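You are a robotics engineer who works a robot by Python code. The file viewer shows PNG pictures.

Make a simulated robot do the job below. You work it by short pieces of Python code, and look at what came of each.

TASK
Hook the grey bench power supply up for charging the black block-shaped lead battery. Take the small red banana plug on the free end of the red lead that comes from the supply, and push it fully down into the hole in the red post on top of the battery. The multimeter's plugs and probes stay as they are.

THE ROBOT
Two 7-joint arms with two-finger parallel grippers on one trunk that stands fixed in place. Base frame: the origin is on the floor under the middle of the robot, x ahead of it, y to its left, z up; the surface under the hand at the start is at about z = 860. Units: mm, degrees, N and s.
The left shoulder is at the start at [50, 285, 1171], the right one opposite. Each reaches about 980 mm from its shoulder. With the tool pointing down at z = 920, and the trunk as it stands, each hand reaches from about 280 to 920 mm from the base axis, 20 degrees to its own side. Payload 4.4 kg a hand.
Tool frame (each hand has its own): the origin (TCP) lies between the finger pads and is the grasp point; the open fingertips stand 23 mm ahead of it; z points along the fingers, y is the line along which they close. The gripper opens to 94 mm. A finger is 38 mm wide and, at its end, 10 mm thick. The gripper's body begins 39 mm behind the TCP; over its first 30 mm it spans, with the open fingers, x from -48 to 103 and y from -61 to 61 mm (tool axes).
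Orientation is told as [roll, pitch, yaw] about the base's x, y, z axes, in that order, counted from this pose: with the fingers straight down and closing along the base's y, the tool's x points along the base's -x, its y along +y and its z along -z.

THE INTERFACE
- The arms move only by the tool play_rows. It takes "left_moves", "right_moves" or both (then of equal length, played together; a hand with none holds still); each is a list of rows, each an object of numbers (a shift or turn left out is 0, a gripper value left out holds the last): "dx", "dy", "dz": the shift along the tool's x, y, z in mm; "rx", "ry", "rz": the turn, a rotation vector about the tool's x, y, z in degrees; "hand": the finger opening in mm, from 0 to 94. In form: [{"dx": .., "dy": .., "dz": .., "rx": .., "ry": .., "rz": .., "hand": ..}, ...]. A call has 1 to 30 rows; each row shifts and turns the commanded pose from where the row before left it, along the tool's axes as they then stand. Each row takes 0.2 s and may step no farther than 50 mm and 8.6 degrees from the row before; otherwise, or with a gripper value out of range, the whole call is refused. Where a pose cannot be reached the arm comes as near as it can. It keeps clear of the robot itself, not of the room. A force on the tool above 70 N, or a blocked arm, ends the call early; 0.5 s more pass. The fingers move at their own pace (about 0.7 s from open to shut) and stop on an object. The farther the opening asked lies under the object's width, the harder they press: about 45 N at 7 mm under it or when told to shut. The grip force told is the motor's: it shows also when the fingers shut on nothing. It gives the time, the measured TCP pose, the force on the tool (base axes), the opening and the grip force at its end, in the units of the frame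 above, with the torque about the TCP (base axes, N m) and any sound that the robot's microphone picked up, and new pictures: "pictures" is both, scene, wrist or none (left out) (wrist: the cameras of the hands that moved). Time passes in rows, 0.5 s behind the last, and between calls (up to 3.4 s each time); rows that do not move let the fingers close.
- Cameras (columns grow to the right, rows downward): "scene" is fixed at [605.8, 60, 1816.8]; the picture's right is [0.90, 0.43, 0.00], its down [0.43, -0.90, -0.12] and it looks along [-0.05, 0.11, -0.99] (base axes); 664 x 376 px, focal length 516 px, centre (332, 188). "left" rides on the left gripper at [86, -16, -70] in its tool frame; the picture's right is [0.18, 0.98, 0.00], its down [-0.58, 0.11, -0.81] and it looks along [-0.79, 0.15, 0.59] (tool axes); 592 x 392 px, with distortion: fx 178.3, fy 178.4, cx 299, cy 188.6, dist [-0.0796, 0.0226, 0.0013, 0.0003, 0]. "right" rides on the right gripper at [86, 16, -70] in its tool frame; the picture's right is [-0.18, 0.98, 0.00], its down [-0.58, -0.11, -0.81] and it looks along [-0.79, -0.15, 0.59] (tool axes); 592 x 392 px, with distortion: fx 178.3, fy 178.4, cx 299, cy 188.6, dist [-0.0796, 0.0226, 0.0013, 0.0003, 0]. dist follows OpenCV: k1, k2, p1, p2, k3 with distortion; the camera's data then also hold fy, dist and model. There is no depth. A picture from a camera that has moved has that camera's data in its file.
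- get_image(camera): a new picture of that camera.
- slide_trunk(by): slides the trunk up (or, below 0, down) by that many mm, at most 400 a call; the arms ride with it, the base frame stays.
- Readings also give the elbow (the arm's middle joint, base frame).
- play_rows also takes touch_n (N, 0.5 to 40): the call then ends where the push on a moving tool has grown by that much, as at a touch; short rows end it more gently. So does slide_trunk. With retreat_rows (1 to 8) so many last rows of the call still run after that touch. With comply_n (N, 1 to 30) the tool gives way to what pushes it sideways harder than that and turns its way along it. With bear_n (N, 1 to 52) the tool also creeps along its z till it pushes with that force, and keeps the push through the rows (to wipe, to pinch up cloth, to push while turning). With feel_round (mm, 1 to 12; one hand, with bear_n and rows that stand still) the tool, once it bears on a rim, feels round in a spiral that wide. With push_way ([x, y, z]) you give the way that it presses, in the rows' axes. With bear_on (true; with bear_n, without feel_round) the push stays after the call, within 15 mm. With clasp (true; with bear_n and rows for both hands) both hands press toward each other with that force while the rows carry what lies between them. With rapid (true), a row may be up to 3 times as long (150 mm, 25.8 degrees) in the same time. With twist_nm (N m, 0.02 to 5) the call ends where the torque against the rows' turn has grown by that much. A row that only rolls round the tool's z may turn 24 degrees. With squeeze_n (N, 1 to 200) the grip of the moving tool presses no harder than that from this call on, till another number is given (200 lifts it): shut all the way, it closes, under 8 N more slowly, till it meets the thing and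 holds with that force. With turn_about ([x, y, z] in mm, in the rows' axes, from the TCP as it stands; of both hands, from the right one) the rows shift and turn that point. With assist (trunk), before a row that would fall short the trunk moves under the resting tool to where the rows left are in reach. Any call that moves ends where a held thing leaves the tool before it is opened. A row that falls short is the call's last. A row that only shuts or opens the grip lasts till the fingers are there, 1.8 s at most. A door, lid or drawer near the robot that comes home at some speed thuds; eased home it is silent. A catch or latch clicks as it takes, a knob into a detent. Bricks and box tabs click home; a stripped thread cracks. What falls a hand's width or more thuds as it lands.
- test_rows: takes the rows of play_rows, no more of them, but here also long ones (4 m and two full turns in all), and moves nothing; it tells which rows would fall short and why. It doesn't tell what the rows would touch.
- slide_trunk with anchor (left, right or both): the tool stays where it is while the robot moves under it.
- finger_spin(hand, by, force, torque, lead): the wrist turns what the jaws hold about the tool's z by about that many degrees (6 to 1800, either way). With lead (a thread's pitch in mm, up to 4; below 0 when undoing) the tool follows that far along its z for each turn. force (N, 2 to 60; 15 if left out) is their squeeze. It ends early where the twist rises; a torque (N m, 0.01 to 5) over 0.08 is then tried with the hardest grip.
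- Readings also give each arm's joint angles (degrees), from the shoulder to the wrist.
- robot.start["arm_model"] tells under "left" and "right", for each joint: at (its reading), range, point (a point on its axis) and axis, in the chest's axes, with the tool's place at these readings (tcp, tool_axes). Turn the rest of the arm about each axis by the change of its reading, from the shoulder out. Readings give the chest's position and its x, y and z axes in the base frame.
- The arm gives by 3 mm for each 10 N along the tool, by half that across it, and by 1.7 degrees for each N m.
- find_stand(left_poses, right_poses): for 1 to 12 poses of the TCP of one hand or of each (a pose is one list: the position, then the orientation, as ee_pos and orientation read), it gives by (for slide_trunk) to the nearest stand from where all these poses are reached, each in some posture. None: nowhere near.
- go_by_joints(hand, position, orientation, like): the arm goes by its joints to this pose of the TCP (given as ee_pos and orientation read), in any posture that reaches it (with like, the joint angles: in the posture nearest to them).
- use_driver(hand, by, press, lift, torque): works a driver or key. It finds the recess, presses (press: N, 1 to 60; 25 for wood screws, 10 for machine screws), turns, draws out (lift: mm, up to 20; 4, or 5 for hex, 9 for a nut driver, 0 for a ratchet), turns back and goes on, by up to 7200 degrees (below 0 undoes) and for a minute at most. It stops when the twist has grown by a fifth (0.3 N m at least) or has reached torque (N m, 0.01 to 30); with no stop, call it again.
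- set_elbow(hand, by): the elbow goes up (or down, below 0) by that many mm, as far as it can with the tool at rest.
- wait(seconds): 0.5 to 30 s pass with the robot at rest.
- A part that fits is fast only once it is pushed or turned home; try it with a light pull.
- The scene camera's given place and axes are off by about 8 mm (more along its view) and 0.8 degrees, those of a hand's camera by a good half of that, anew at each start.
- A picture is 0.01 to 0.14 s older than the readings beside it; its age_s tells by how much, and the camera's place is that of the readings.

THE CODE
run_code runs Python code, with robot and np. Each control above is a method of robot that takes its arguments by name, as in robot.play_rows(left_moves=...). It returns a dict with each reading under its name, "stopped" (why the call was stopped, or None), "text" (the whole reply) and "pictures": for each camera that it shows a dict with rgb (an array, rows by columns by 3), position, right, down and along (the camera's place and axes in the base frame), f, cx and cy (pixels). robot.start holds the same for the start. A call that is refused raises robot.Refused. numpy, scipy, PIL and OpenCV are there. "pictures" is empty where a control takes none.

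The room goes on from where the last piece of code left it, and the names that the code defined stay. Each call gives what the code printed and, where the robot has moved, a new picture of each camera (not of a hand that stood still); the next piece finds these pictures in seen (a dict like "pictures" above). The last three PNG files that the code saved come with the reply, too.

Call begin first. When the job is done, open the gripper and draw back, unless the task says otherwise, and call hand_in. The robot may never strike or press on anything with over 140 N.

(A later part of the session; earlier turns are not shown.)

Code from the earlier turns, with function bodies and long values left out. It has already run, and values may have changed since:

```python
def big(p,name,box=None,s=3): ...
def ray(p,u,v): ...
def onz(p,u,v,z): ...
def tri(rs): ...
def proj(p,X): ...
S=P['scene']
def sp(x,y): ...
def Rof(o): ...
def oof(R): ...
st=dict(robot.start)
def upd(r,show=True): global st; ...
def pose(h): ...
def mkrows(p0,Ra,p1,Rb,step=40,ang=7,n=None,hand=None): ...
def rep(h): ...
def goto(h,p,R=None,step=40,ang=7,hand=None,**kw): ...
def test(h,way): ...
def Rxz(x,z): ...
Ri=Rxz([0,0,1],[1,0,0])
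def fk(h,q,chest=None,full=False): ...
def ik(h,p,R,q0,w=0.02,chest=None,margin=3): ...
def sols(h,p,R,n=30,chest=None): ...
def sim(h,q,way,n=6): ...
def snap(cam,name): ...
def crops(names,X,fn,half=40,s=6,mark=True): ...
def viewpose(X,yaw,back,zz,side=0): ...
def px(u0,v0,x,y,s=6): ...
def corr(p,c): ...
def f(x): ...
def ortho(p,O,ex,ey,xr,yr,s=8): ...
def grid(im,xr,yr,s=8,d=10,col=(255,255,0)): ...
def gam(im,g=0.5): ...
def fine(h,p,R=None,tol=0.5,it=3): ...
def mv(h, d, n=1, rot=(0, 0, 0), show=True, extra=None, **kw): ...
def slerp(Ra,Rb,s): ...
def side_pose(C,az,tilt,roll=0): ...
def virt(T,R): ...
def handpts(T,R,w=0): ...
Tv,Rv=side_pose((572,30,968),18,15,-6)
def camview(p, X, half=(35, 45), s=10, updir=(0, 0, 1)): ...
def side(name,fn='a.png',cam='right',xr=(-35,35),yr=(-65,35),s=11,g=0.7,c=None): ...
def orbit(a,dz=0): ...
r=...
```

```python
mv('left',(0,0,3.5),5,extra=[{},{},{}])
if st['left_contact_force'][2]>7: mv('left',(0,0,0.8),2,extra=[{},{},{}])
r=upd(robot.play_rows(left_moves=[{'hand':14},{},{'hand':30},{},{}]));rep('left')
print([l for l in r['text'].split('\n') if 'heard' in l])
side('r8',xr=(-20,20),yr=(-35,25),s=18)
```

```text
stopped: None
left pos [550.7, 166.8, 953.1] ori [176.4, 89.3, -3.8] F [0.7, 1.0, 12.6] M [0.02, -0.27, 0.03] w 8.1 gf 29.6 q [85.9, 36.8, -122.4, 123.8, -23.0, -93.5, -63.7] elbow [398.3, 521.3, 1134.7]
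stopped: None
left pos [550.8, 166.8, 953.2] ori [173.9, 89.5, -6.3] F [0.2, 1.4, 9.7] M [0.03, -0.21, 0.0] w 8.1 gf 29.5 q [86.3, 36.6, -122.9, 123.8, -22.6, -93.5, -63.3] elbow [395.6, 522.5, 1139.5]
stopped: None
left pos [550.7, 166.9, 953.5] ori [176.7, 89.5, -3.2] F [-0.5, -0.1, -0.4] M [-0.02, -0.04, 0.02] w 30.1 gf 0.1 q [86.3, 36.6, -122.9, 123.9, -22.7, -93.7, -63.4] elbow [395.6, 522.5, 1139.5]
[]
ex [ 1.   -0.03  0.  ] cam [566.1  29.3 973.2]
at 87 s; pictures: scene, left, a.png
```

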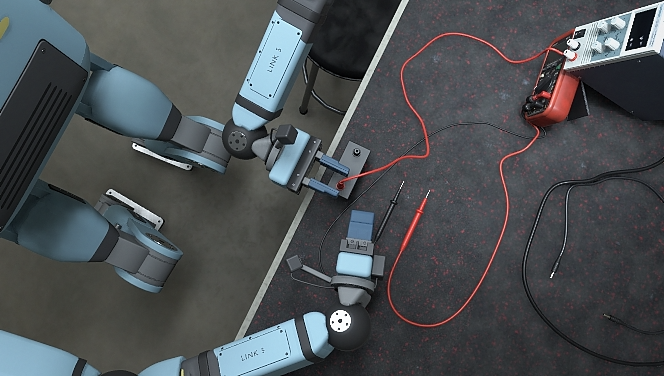

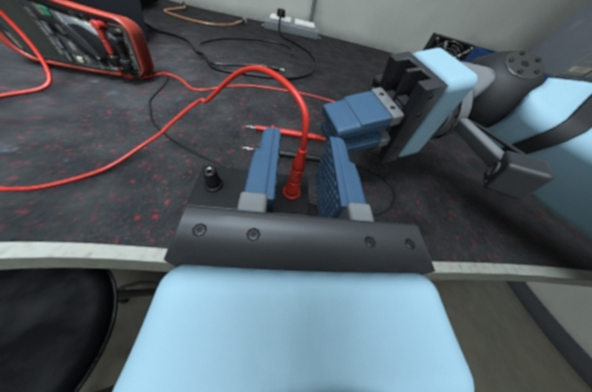

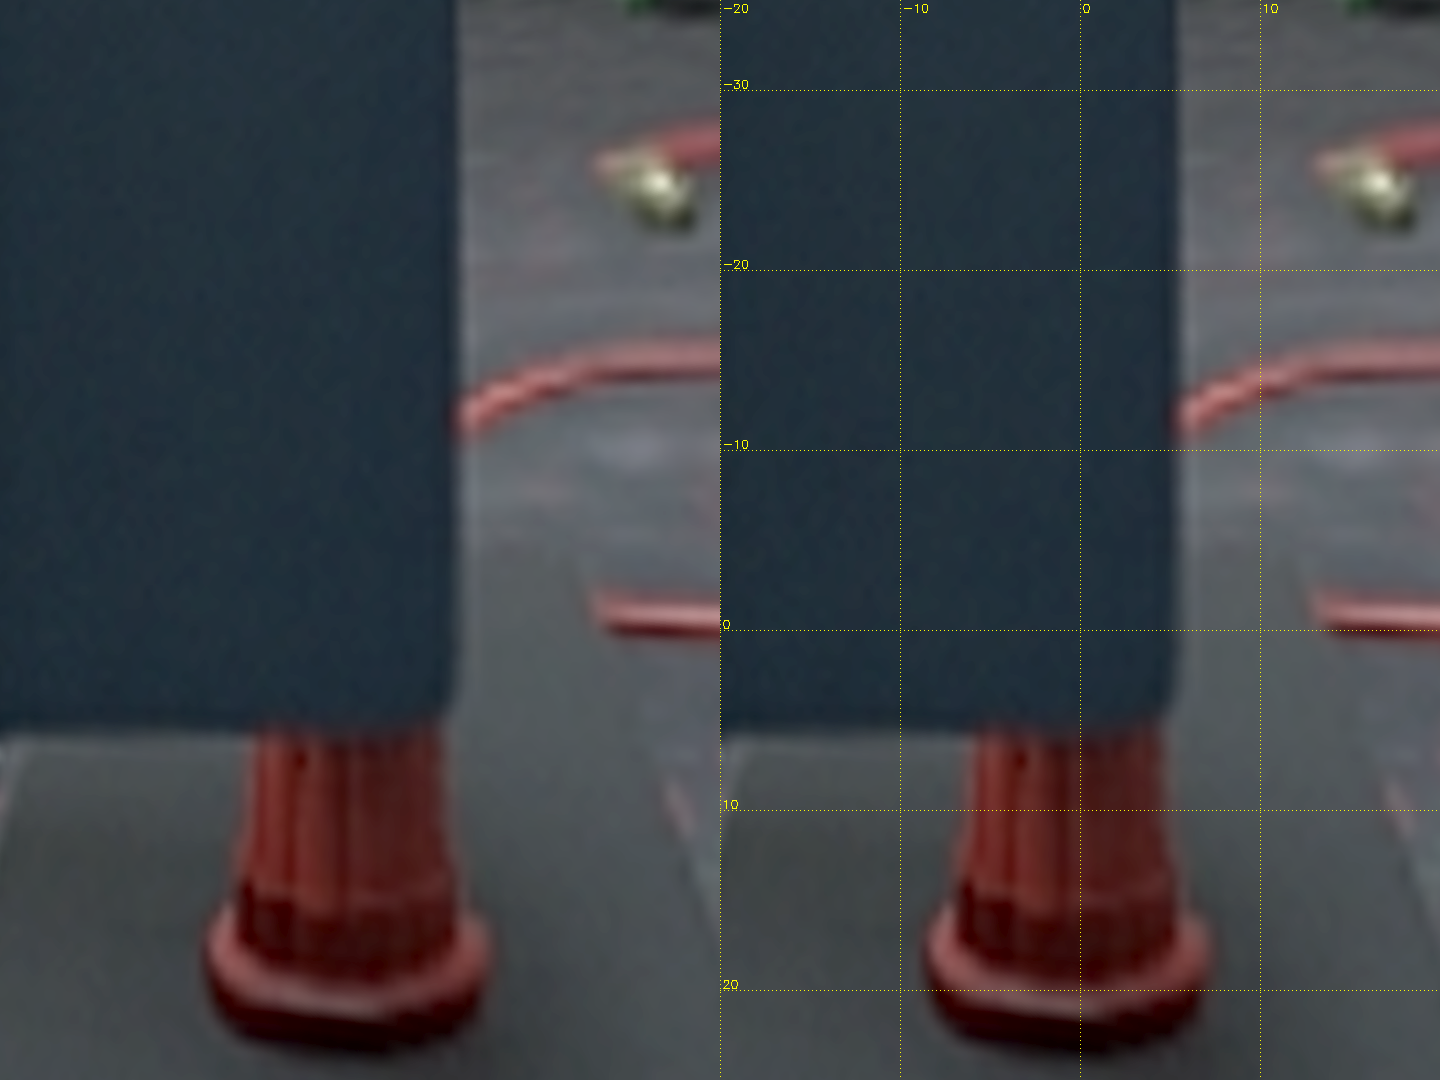

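```python
test('left',[((505,167,958),Ri),((490,190,1030),Ri)])
mv('left',(-45,0,4),8)
side('r9',xr=(-20,20),yr=(-40,25),s=16)
```

```text
every row is in reach
stopped: None
left pos [509.1, 166.1, 955.6] ori [54.3, 89.8, -125.7] F [-1.0, -0.3, -0.2] M [0.02, 0.0, -0.01] w 30.1 gf 0.1 q [82.3, 38.3, -120.7, 129.8, -25.6, -98.3, -67.4] elbow [388.3, 531.5, 1114.5]
ex [ 1.   -0.03  0.  ] cam [566.   29.3 973.1]
at 89 s; pictures: scene, left, a.png
```

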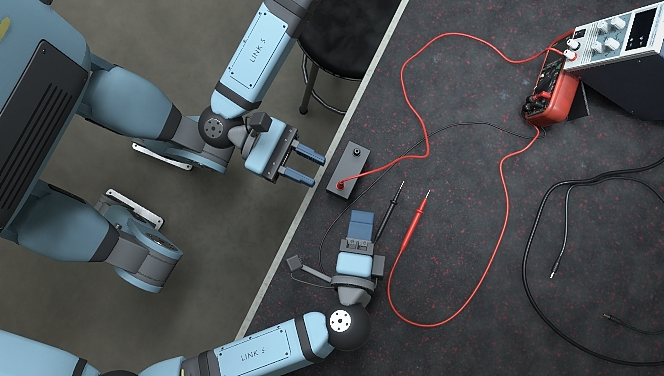

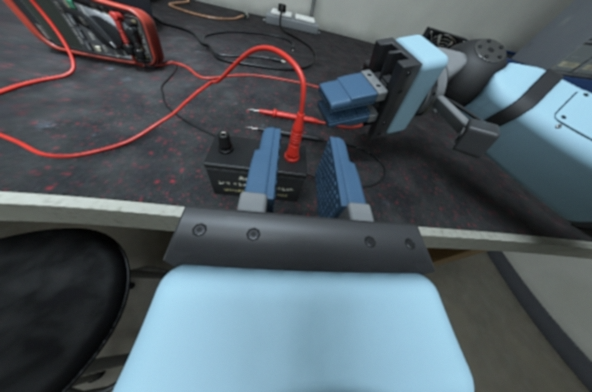

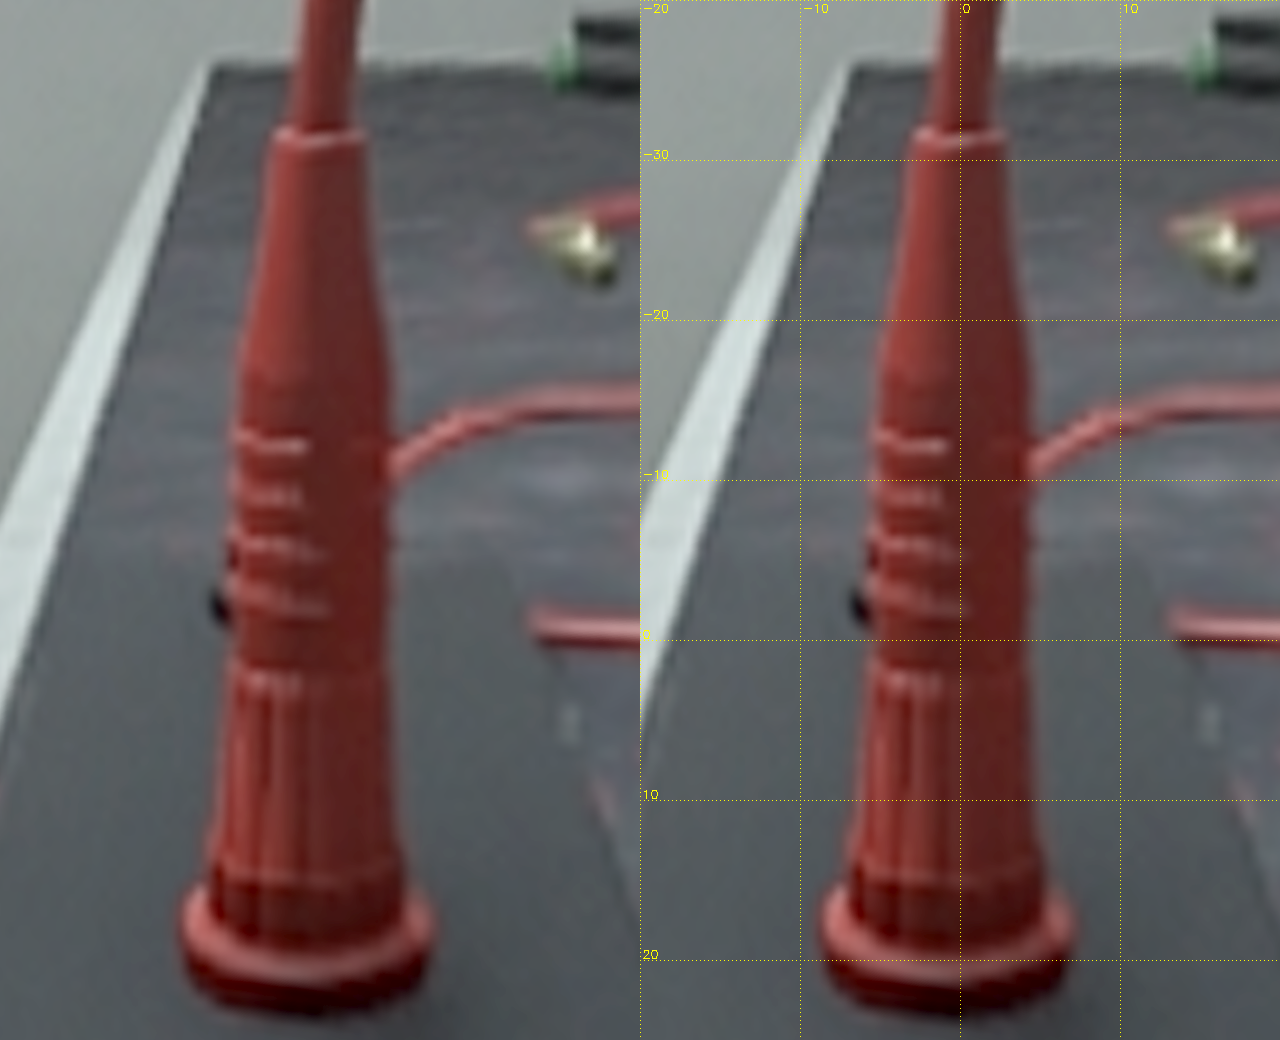

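```python
test('left',[((490,190,1030),Ri),((500,280,1120),Ri)])
test('right',[(Tv+[10,-60,100],Rv),(Tv+[0,-170,170],Rv)])
goto('right',Tv+[10,-60,100],Rv,step=15)
goto('right',Tv+[0,-170,170],Rv,step=20,hand=94)
goto('left',(490,190,1030),Ri,step=15)
goto('left',(500,280,1120),Ri,step=20,hand=94)
r=upd(robot.wait(seconds=3));print([l for l in r['text'].split('\n') if 'heard' in l])
E=snap('scene','end')
im=np.hstack([S['rgb'][:,300:],E['rgb'][:,300:]]);big(im,'a.png',None,2.2)
p=snap('right','rend');big(p,'b.png',None,2.5)
```

```text
left hand would fall short: row 2 (row 2: joint 4 at its end (1 is at the shoulder); short by 11.0 mm and 0.0 degrees; the last pose is in reach with the trunk moved by 50.0 mm; with assist the robot looks for a place from which the rows are in reach)
every row is in reach
stopped: None
right pos [645.1, 61.5, 1042.8] ori [74.8, -5.8, 19.5] F [0.6, 0.1, -0.4] M [0.02, 0.03, -0.02] w 10.5 gf 0.0 q [60.0, 11.5, -51.6, 74.3, -63.5, 69.3, -159.5] elbow [415.6, -350.8, 975.0]
stopped: None
right pos [636.0, -52.9, 1115.8] ori [74.7, -5.8, 19.7] F [0.7, 0.3, 0.3] M [0.01, 0.01, 0.0] w 93.9 gf 0.0 q [61.5, 22.7, -45.5, 83.2, -58.0, 75.8, -154.2] elbow [402.8, -435.0, 994.4]
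stopped: None
left pos [490.8, 188.9, 1031.7] ori [62.5, 89.8, -117.3] F [0.3, 0.2, 0.6] M [0.02, -0.04, -0.03] w 30.1 gf 0.0 q [88.7, 44.8, -117.3, 138.6, -20.1, -97.1, -72.2] elbow [359.5, 567.4, 1158.4]
stopped: None
left pos [499.7, 279.7, 1118.3] ori [-106.0, 89.5, 74.0] F [0.4, 0.1, 0.0] M [0.03, -0.03, 0.0] w 93.6 gf 0.0 q [102.8, 65.3, -115.1, 144.0, -10.5, -78.5, -77.9] elbow [238.2, 659.1, 1206.1]
stopped: None
[]
at 99 s; pictures: scene, right, left, a.png, b.png
```

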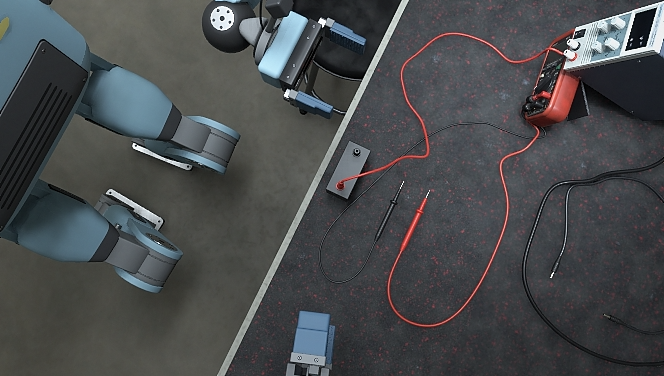

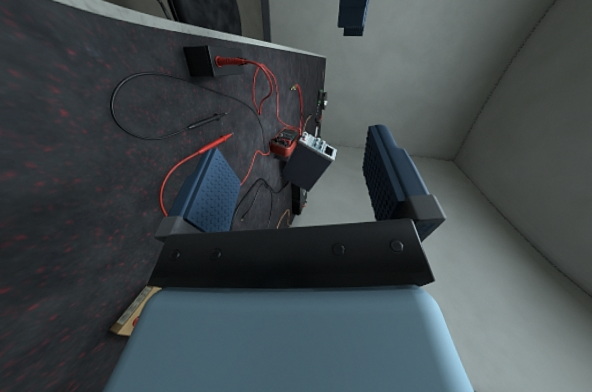

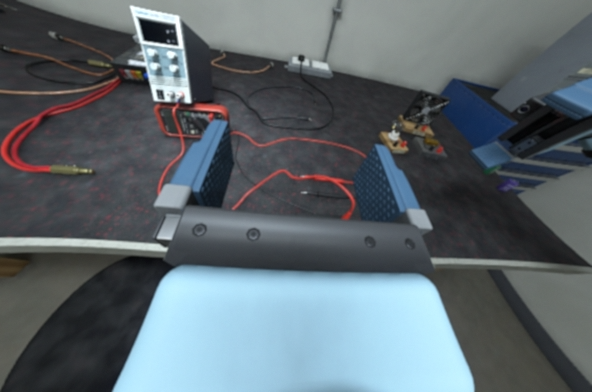

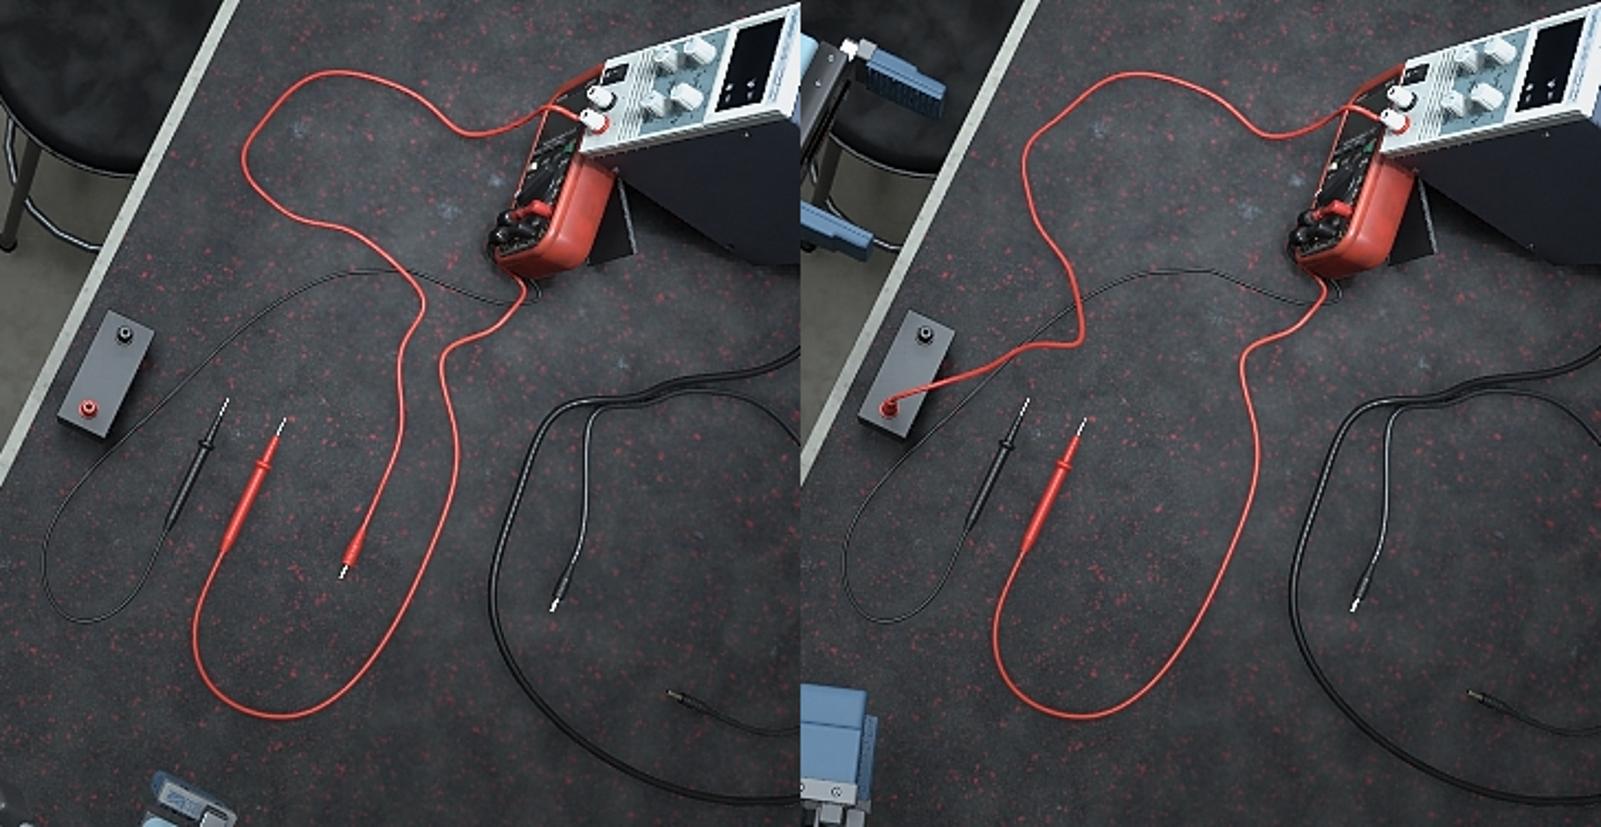

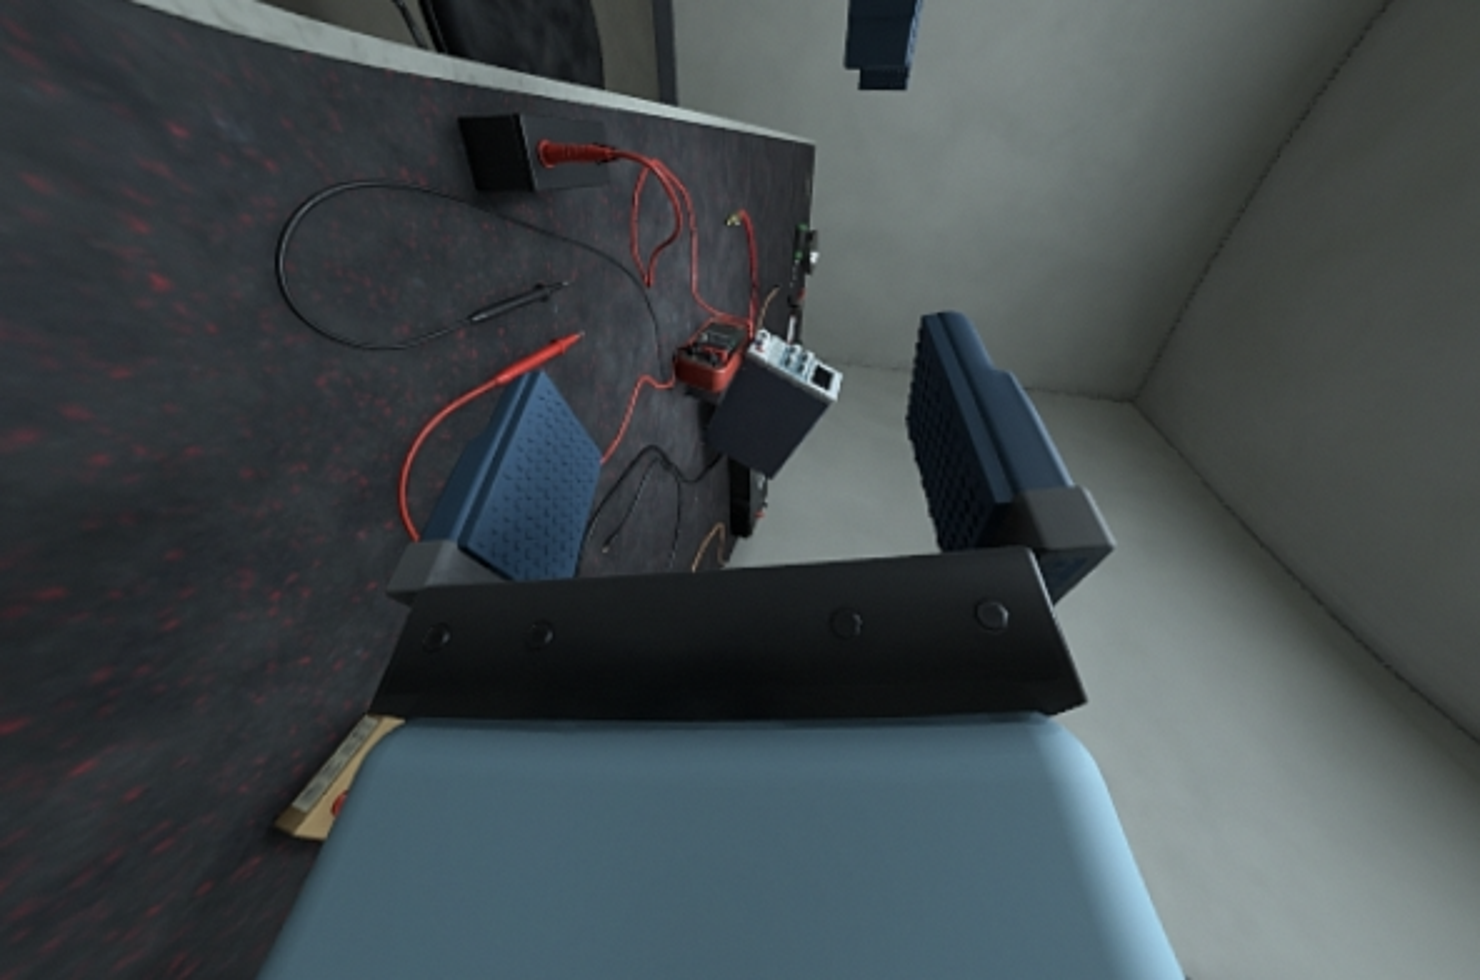

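Request:
hand_in()

```text
Handed in.
```

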